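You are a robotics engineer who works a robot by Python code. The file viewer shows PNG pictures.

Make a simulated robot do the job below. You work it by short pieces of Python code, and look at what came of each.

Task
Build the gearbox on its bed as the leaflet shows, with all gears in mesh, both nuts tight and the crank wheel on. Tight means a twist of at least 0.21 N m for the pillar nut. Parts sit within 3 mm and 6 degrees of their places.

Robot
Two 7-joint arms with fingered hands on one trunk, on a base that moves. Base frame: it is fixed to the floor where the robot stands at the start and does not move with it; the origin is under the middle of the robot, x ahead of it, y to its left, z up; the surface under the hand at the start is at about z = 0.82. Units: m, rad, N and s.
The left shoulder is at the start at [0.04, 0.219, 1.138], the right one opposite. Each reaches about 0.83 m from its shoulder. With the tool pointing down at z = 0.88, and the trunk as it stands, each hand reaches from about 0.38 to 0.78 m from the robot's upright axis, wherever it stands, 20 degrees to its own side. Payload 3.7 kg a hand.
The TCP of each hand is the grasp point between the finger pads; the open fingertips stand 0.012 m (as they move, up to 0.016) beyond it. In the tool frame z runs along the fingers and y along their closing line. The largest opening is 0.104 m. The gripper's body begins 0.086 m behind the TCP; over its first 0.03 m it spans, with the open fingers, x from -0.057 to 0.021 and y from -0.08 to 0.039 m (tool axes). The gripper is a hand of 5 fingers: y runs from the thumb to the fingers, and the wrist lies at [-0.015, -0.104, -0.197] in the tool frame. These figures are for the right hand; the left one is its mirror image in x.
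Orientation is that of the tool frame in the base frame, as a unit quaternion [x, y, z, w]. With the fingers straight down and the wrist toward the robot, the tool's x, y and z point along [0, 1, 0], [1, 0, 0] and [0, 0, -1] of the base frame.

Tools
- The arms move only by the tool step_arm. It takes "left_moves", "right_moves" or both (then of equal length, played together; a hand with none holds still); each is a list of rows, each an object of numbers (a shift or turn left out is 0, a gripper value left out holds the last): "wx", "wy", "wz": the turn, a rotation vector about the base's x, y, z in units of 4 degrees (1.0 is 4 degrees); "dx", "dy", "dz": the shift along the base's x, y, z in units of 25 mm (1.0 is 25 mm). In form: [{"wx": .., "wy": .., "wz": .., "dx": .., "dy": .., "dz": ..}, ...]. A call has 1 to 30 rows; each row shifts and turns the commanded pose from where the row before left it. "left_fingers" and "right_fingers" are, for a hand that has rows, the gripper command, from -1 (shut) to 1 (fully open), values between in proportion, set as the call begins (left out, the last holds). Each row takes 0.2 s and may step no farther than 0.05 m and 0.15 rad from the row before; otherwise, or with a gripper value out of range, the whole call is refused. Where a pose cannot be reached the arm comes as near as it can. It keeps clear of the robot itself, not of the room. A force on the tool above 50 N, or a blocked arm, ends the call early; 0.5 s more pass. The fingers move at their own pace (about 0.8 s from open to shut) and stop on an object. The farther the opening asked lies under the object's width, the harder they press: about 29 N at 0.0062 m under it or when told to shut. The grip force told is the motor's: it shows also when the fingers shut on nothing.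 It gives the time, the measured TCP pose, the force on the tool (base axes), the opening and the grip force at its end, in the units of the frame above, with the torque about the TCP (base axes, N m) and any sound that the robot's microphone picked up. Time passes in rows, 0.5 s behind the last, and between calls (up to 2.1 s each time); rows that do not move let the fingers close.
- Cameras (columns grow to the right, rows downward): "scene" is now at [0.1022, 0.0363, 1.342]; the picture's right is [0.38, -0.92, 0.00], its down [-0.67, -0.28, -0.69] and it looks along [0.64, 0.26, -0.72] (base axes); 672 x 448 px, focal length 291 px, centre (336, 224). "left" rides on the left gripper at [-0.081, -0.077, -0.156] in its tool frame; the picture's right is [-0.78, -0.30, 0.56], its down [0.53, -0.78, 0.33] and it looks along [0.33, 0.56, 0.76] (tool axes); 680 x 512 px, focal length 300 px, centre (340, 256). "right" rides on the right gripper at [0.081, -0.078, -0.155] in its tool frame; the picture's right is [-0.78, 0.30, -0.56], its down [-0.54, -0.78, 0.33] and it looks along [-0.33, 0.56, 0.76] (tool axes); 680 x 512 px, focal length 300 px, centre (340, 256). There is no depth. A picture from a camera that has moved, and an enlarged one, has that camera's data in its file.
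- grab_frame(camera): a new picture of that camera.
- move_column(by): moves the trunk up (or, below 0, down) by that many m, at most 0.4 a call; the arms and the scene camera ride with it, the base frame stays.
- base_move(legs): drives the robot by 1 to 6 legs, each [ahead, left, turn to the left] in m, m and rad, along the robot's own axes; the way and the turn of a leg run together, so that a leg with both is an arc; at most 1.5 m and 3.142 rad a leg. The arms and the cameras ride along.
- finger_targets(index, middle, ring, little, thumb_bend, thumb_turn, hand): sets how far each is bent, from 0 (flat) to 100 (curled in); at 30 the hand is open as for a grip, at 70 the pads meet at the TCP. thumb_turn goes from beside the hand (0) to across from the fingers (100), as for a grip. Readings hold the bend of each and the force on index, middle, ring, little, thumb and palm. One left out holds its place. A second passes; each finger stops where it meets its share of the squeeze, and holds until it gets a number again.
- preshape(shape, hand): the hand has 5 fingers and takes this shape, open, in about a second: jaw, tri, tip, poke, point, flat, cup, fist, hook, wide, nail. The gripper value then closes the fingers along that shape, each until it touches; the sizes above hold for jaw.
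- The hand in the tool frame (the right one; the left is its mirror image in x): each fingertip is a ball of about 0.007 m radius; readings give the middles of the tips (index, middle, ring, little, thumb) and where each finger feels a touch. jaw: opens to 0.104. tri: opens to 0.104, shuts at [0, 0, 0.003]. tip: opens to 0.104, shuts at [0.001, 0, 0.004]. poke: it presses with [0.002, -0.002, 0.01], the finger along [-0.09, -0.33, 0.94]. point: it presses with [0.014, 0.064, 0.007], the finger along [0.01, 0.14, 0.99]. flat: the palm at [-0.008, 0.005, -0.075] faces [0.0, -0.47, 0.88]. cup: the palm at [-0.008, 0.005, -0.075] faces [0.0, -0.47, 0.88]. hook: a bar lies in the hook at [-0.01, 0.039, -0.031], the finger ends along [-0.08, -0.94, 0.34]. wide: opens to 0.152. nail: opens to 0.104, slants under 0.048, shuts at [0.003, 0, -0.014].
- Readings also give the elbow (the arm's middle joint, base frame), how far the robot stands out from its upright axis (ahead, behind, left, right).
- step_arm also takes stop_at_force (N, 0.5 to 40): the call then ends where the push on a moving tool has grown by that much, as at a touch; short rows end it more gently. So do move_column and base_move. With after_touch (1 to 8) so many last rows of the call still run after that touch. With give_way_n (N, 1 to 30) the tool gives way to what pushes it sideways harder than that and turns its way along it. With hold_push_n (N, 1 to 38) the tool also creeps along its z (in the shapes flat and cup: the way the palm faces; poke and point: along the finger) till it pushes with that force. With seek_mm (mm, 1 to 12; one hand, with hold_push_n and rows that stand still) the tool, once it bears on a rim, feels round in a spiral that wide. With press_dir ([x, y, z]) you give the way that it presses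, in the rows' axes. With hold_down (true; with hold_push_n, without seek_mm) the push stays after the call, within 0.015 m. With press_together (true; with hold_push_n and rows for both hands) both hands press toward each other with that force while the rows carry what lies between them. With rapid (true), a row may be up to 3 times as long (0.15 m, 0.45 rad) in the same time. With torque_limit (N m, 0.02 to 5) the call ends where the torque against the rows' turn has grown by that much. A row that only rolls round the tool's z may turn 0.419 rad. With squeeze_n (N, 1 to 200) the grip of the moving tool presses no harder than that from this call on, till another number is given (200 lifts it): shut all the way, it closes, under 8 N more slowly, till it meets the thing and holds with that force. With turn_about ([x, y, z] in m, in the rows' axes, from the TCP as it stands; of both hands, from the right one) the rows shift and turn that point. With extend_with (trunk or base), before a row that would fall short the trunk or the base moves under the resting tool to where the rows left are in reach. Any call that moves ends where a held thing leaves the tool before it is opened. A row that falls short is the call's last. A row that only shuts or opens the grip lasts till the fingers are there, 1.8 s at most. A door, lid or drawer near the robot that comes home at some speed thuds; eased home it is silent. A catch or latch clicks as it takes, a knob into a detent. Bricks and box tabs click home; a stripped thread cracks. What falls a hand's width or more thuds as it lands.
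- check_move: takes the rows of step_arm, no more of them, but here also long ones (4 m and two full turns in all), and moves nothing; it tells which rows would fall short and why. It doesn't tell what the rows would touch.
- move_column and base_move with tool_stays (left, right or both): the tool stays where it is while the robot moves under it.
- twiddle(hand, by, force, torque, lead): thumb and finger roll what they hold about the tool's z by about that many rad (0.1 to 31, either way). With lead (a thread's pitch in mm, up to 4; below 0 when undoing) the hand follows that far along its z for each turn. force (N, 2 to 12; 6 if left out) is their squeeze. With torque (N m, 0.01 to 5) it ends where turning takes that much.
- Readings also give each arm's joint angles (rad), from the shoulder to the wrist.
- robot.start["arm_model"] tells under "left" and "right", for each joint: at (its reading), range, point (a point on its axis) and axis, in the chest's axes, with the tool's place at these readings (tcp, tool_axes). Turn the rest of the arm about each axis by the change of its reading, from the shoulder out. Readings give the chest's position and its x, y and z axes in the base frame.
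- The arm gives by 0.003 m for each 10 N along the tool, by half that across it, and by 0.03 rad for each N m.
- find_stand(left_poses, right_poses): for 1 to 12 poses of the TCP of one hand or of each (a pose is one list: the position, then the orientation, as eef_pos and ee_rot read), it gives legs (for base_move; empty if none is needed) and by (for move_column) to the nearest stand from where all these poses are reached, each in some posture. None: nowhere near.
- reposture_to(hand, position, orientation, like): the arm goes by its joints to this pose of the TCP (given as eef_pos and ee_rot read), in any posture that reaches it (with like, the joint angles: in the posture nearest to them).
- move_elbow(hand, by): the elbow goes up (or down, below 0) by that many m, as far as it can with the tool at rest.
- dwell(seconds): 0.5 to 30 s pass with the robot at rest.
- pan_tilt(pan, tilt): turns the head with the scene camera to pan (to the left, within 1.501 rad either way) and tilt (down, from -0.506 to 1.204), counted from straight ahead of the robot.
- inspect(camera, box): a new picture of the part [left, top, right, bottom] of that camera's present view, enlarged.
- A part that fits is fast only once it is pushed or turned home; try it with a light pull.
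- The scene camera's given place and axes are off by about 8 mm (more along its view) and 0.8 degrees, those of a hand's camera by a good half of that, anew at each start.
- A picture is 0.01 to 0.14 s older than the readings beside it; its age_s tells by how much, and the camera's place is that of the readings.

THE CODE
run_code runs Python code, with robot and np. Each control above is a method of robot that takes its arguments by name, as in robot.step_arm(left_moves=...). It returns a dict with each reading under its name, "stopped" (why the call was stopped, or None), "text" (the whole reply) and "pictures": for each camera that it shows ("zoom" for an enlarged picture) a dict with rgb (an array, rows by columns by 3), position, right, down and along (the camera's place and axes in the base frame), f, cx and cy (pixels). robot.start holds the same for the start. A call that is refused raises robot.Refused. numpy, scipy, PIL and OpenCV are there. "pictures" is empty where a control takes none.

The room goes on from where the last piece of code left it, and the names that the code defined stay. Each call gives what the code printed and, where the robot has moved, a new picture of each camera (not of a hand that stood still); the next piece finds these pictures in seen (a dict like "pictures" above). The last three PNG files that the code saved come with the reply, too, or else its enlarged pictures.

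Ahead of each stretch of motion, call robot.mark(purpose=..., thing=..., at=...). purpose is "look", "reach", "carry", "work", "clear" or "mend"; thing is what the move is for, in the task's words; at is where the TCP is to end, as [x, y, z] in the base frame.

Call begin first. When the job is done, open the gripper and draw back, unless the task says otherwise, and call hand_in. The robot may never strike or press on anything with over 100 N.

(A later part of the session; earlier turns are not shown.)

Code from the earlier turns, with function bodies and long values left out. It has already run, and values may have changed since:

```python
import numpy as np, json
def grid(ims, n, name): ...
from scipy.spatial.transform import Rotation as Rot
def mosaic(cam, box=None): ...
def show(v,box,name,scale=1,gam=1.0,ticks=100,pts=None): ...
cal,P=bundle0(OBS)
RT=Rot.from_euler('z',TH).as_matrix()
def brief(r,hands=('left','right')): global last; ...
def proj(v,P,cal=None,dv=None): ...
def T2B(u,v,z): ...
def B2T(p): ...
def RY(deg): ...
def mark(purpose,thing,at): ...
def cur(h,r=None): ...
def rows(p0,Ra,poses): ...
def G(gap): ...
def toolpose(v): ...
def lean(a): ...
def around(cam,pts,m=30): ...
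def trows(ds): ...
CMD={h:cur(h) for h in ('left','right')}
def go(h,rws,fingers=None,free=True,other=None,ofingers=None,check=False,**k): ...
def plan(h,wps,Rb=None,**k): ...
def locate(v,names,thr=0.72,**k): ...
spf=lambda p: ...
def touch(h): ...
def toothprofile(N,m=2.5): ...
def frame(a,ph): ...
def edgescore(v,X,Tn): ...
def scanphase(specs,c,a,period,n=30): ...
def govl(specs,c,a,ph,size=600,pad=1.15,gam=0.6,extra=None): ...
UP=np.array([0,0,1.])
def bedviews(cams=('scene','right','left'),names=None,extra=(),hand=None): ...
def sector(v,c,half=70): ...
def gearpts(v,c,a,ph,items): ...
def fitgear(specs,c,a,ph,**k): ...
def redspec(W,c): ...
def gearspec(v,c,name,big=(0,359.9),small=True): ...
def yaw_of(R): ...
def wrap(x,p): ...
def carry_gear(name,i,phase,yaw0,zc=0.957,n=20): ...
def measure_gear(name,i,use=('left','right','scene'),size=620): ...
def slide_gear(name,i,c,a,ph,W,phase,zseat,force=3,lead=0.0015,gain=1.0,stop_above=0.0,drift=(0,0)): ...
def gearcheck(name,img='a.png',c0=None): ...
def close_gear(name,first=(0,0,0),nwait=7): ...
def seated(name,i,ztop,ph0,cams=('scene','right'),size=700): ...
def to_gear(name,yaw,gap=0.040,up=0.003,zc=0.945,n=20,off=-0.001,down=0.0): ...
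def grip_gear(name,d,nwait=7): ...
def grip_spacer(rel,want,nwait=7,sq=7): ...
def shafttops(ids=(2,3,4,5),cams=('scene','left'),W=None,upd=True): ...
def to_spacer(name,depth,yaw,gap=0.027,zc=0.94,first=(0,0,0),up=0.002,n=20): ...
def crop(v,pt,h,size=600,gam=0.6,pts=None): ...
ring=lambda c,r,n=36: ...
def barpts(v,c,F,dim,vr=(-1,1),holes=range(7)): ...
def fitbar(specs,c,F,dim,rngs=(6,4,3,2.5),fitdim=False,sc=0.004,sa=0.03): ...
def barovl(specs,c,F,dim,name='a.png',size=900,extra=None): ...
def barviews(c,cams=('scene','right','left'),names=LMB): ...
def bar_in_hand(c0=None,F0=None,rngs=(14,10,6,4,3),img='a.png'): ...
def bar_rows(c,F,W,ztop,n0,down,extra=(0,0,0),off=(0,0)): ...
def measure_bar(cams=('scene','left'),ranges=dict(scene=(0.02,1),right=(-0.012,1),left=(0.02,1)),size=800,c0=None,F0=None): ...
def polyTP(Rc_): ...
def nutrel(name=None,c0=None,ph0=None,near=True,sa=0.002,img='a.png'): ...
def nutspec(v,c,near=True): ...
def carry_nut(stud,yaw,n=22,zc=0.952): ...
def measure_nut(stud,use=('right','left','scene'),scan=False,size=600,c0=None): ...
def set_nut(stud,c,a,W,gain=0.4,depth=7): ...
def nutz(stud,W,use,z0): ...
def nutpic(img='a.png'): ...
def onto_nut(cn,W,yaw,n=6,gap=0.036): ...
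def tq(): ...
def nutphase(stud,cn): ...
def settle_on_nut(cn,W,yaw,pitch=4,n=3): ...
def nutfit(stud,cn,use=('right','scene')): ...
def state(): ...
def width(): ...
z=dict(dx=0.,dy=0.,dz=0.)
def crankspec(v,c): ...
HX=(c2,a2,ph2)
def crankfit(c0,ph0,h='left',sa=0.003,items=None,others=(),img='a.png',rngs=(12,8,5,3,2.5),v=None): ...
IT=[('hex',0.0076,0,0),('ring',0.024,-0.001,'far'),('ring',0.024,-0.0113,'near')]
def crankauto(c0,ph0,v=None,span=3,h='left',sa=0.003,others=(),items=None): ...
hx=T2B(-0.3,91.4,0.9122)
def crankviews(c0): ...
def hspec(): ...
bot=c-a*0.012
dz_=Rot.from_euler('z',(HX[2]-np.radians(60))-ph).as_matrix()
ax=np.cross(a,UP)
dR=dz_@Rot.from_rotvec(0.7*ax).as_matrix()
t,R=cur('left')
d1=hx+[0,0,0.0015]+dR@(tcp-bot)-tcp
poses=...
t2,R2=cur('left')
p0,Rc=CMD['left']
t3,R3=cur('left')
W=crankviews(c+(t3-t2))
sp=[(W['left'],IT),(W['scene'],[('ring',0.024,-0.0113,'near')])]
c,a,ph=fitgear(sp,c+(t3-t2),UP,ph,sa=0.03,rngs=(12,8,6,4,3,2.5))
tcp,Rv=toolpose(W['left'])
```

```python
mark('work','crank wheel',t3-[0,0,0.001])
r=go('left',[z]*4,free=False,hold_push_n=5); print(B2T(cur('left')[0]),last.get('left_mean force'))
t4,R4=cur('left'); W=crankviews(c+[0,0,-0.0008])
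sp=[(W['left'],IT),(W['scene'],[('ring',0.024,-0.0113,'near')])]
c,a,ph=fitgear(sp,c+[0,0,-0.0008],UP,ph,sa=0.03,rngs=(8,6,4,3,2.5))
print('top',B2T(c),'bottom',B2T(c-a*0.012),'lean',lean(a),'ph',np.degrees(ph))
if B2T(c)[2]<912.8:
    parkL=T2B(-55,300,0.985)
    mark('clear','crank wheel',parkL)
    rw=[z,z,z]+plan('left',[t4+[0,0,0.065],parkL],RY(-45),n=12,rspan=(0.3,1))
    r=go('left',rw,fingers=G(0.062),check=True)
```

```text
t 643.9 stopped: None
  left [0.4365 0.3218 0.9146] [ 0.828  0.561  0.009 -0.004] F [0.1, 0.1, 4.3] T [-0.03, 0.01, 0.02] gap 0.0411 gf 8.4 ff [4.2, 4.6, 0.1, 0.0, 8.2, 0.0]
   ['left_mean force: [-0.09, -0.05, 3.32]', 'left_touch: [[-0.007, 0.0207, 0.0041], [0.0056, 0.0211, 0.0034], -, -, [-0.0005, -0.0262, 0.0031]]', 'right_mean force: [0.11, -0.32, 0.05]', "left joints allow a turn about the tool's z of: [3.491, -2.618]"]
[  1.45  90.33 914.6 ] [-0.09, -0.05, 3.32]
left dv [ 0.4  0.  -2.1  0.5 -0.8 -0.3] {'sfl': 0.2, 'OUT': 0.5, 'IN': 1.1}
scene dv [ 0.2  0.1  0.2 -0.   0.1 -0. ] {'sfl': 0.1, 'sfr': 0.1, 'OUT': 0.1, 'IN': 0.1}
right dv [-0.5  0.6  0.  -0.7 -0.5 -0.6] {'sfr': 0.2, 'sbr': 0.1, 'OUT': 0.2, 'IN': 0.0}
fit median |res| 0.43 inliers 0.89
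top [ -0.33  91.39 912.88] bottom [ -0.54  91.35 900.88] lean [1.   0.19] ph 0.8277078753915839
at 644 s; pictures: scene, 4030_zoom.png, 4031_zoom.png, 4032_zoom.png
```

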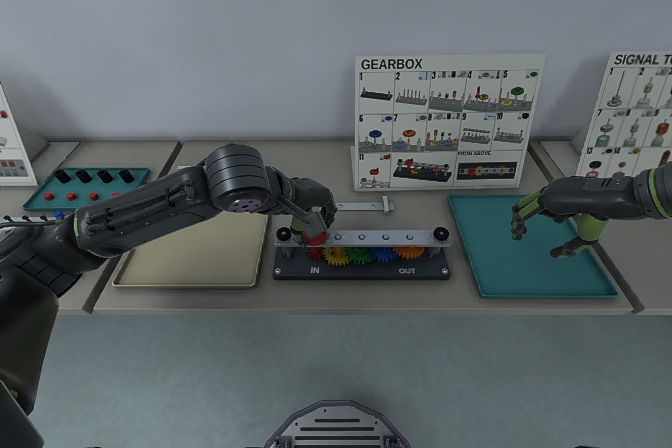

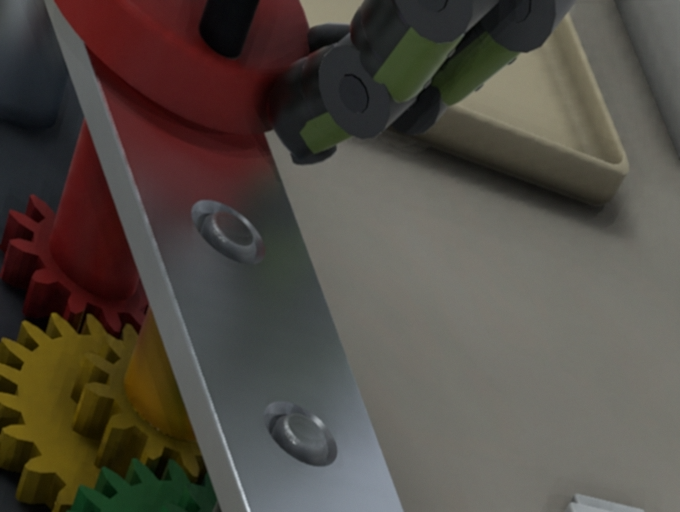

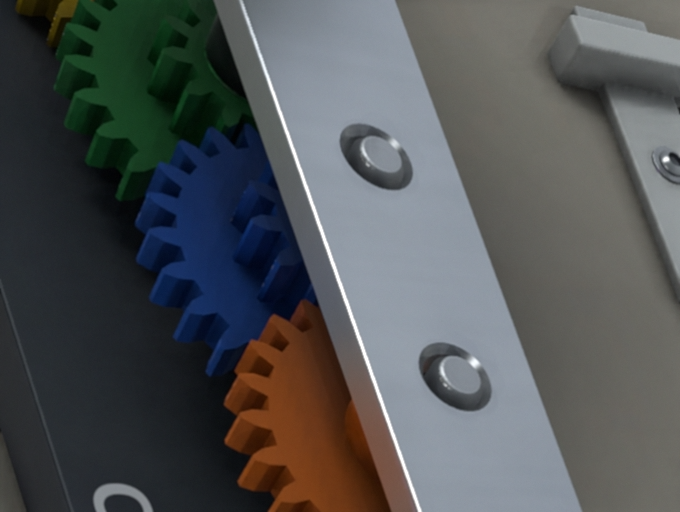

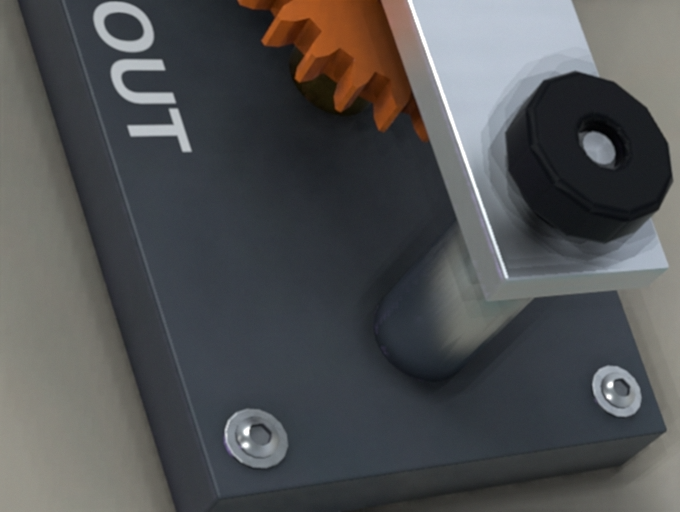

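```python
parkL=T2B(-55,300,0.985)
mark('clear','crank wheel',parkL)
CMD['left']=cur('left'); t4=CMD['left'][0]
rw=[z,z,z]+plan('left',[t4+[0,0,0.065],parkL],RY(-45),n=12,rspan=(0.3,1))
r=go('left',rw,fingers=G(0.064),check=True)
```

```text
t 649.1 stopped: None
  left [0.3242 0.5065 0.983 ] [ 0.86   0.511  0.001 -0.001] F [0.9, -0.5, 0.0] T [-0.01, -0.03, 0.01] gap 0.0632 gf 0.1 ff [0.0, 0.1, 0.0, 0.0, 0.0, 0.1]
   ["left joints allow a turn about the tool's z of: [3.316, -2.793]"]
   meas-cmd [-0.2 -1.1 -2. ] [ 2. -1.  6.]
at 649 s; pictures: scene, left
```

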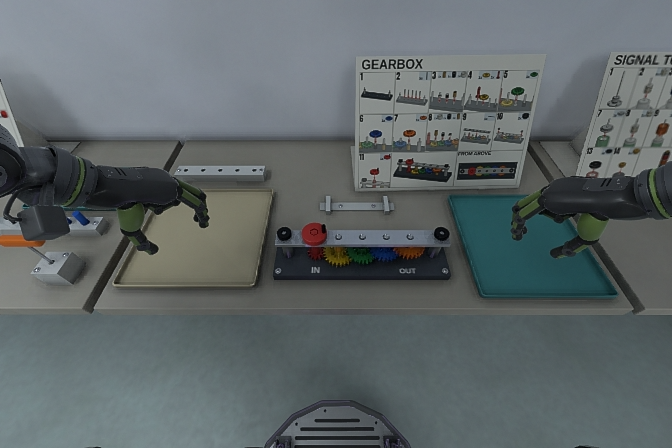

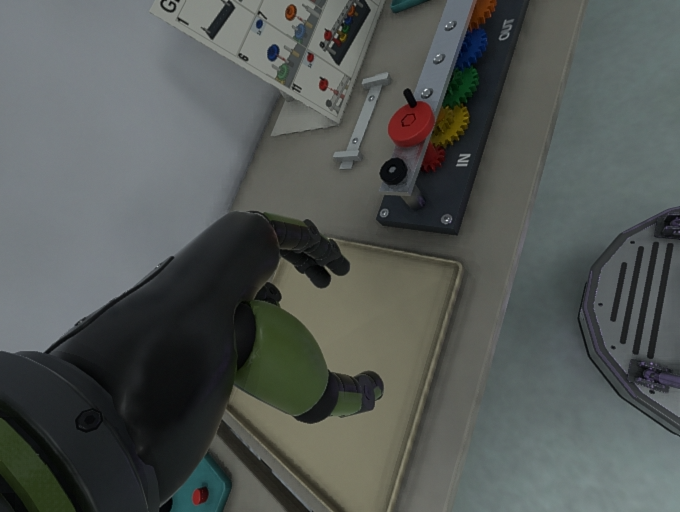

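```python
W={}
W['scene']=mosaic('scene',[262,195,470,290]); locate(W['scene'],['sfl','sfr','OUT','IN'])
pts=[P[k] for k in ('sfl','sfr','sbr','tL','tR','IN','OUT')]+[T2B(30,91,0.93),T2B(40,165,0.84)]
W['left']=around('left',pts,m=25); locate(W['left'],['sfl','OUT','IN'])
W['right']=around('right',pts,m=25); locate(W['right'],['sfl','sfr','sbr','OUT','IN'])
sp=[(W['left'],IT),(W['scene'],IT)]
c,a,ph=fitgear(sp,c,UP,0.0,sa=0.05,rngs=(8,6,4,3,2.5)); print('crank top',B2T(c),'lean',lean(a),'ph',np.degrees(ph))
ims=govl(sp,c,a,ph,size=450,pad=1.4)
for st,cams in (('tL',('scene','left')),('tR',('scene','right'))):
    c0=np.r_[P[st][:2],0.9119]
    s2=[(W[k],nutspec(W[k],c0)+[('ring',.0042,-0.0008,'far')]) for k in cams]
    p0=scanphase(s2,c0,UP,np.radians(30)); c_,a_,p_=fitgear(s2,c0,UP,p0,sa=0.02,rngs=(5,3,2.5)); print(st,B2T(c_),lean(a_),np.degrees(p_)%30)
    ims+=govl(s2,c_,a_,p_,size=450,pad=1.8,gam=0.5)
grid(ims,3,'a.png')
show(W['scene'],[268*6,212*6,458*6,286*6],'b.png',scale=1.4,gam=0.7,ticks=0)
print(B2T(cur('left')[0]),B2T(cur('right')[0]))
```

```text
scene dv [ 0.2  0.   0.2 -0.   0.1 -0. ] {'sfl': 0.1, 'sfr': 0.1, 'OUT': 0.1, 'IN': 0.1}
left dv [-0.3  0.1 -0.5  0.  -1.3 -0.1] {'sfl': 0.2, 'OUT': 0.1, 'IN': 0.1}
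right dv [-0.1  0.6  0.5 -0.6 -0.3 -0.3] {'sfr': 0.2, 'sbr': 0.2, 'OUT': 0.1, 'IN': 0.0}
fit median |res| 0.47 inliers 0.96
crank top [  0.29  91.37 911.89] lean [0.16 0.65] ph -0.5827627975635967
fit median |res| 0.13 inliers 1.00
tL [ -0.09 148.13 912.35] [ 0.95 -0.2 ] 4.74206663667887
fit median |res| 0.11 inliers 1.00
tR [  -0.02 -148.15  912.44] [ 1.38 -0.09] 15.76847009240535
[-55.23 298.93 983.  ] [ -64.37 -269.32  972.3 ]
at 649 s; pictures: a.png, b.png
```

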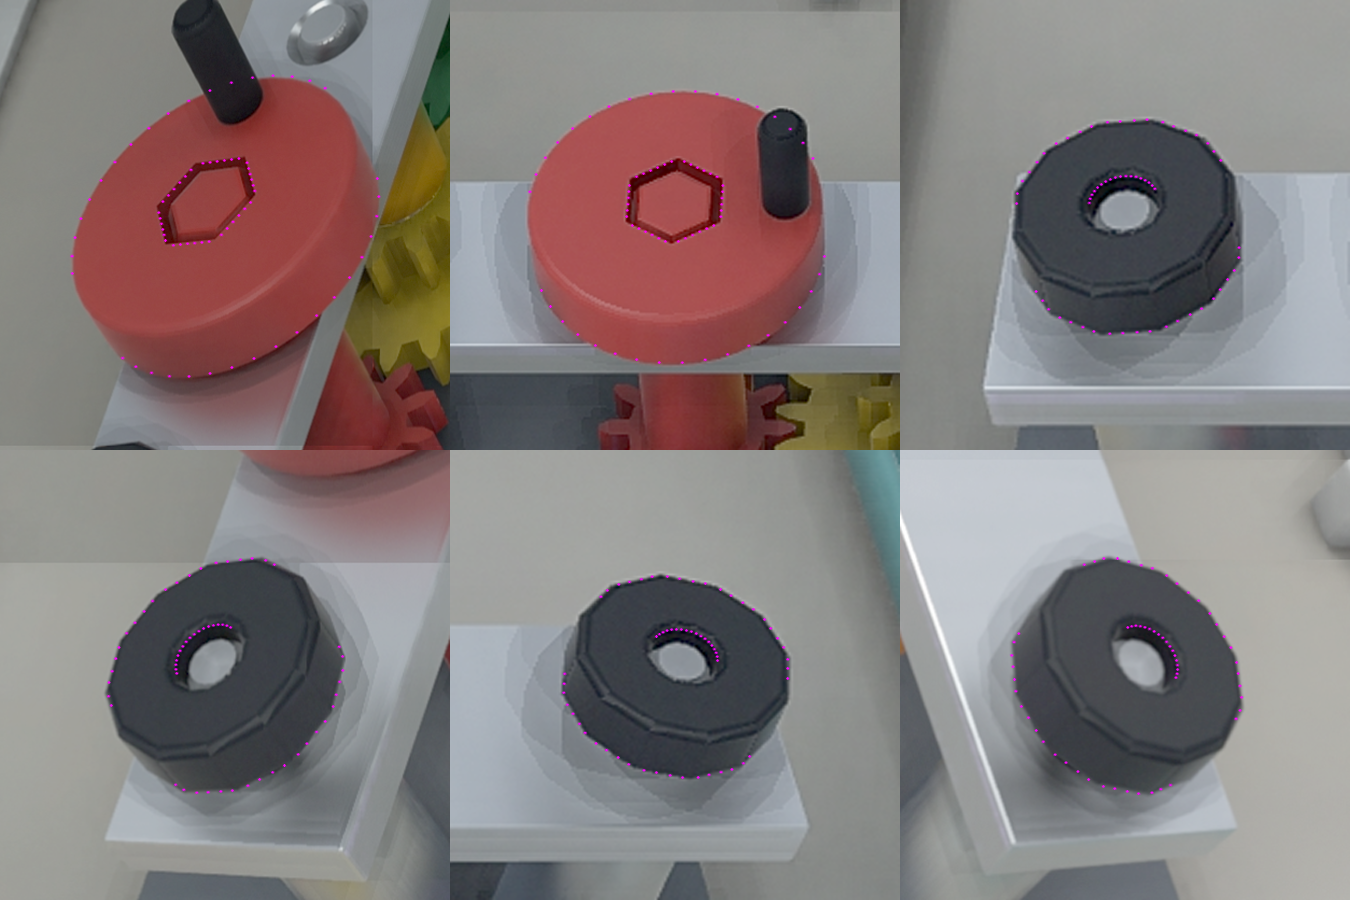

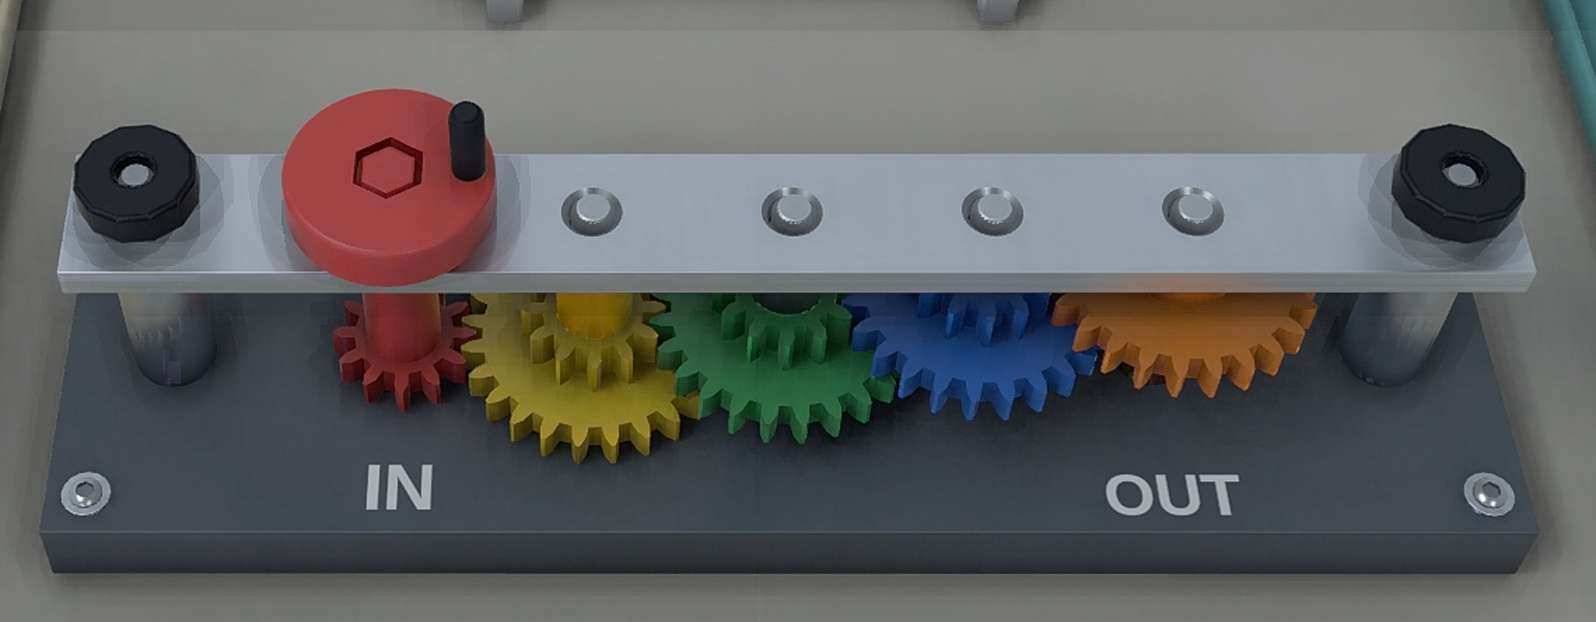

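```python
for rep in range(2):
    vs=mosaic('scene',[262,195,470,290]); locate(vs,['sfl','sfr','OUT','IN'])
    vr=around('right',pts,m=25); locate(vr,['sfl','sfr','sbr','OUT','IN'])
    for nm,vv in (('scene',vs),('right',vr)):
        for z0 in (0.9119,0.9124):
            c0=np.r_[P['tR'][:2],z0]; s2=[(vv,nutspec(vv,c0)+[('ring',.0042,-0.0008,'far')])]
            o=[]
            for p0 in (10,14,18):
                c_,a_,p_=fitgear(s2,c0,UP,np.radians(p0),sa=0.002,sz=0.0003,rngs=(5,3,2.5),verbose=False); o.append(round(np.degrees(p_),1))
            print(nm,z0,o,np.round(B2T(c_),1))
m=proj(vr,c0); m2=proj(vs,c0)
ims=[]
for pp in (13.6,15.8):
    ims+=govl([(vr,nutspec(vr,c0)+[('teeth',112,-0.0008,0)]),(vs,nutspec(vs,c0)+[('teeth',112,-0.0008,0)])],T2B(-0.02,-148.15,0.91244),UP,np.radians(pp),size=600,pad=1.05,gam=0.45)
grid(ims,2,'a.png')
```

```text
scene dv [ 0.2  0.   0.2 -0.   0.1 -0. ] {'sfl': 0.1, 'sfr': 0.1, 'OUT': 0.1, 'IN': 0.1}
right dv [-0.1  0.6  0.5 -0.6 -0.3 -0.3] {'sfr': 0.2, 'sbr': 0.2, 'OUT': 0.1, 'IN': 0.0}
scene 0.9119 [np.float64(14.5), np.float64(14.6), np.float64(15.4)] [   0.3 -148.4  911.9]
scene 0.9124 [np.float64(13.9), np.float64(14.9), np.float64(15.3)] [  -0.1 -148.2  912.4]
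right 0.9119 [np.float64(13.4), np.float64(14.2), np.float64(14.3)] [   0.3 -147.9  911.9]
right 0.9124 [np.float64(13.3), np.float64(14.1), np.float64(14.4)] [  -0.1 -148.1  912.3]
scene dv [ 0.2  0.   0.2 -0.   0.1 -0. ] {'sfl': 0.1, 'sfr': 0.1, 'OUT': 0.1, 'IN': 0.1}
right dv [-0.1  0.6  0.5 -0.6 -0.3 -0.3] {'sfr': 0.3, 'sbr': 0.2, 'OUT': 0.1, 'IN': 0.0}
scene 0.9119 [np.float64(14.5), np.float64(14.6), np.float64(15.3)] [   0.3 -148.4  911.9]
scene 0.9124 [np.float64(13.9), np.float64(15.0), np.float64(15.3)] [  -0.1 -148.2  912.4]
right 0.9119 [np.float64(13.2), np.float64(14.0), np.float64(14.2)] [   0.3 -147.9  911.9]
right 0.9124 [np.float64(13.5), np.float64(14.1), np.float64(14.6)] [  -0.1 -148.1  912.3]
at 649 s; pictures: a.png
```

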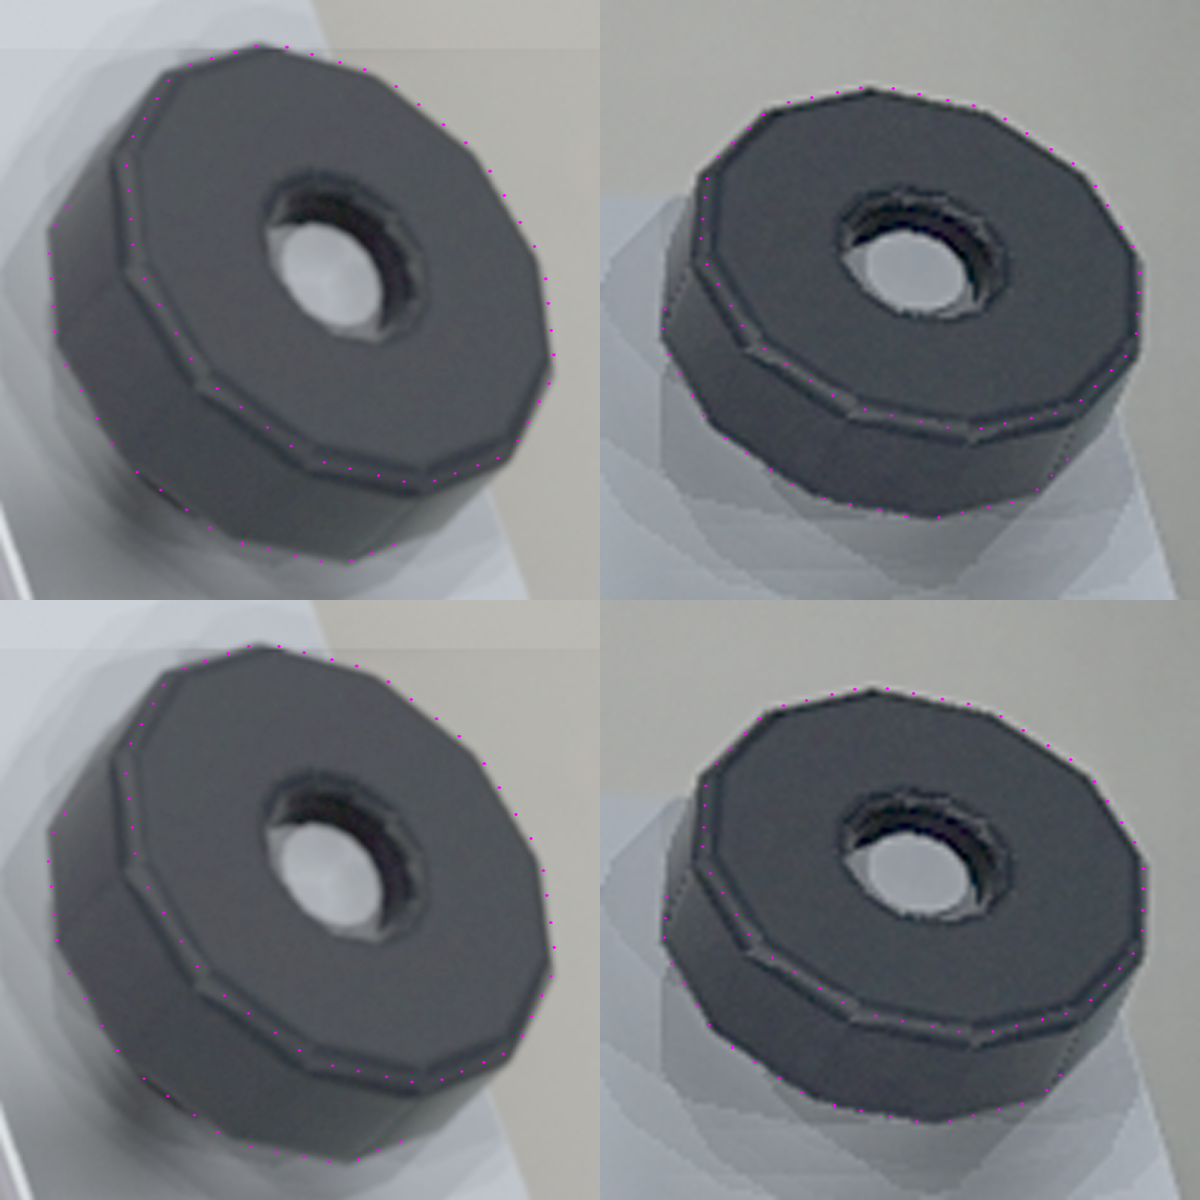

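Request:
hand_in()

```text
Handed in.
```

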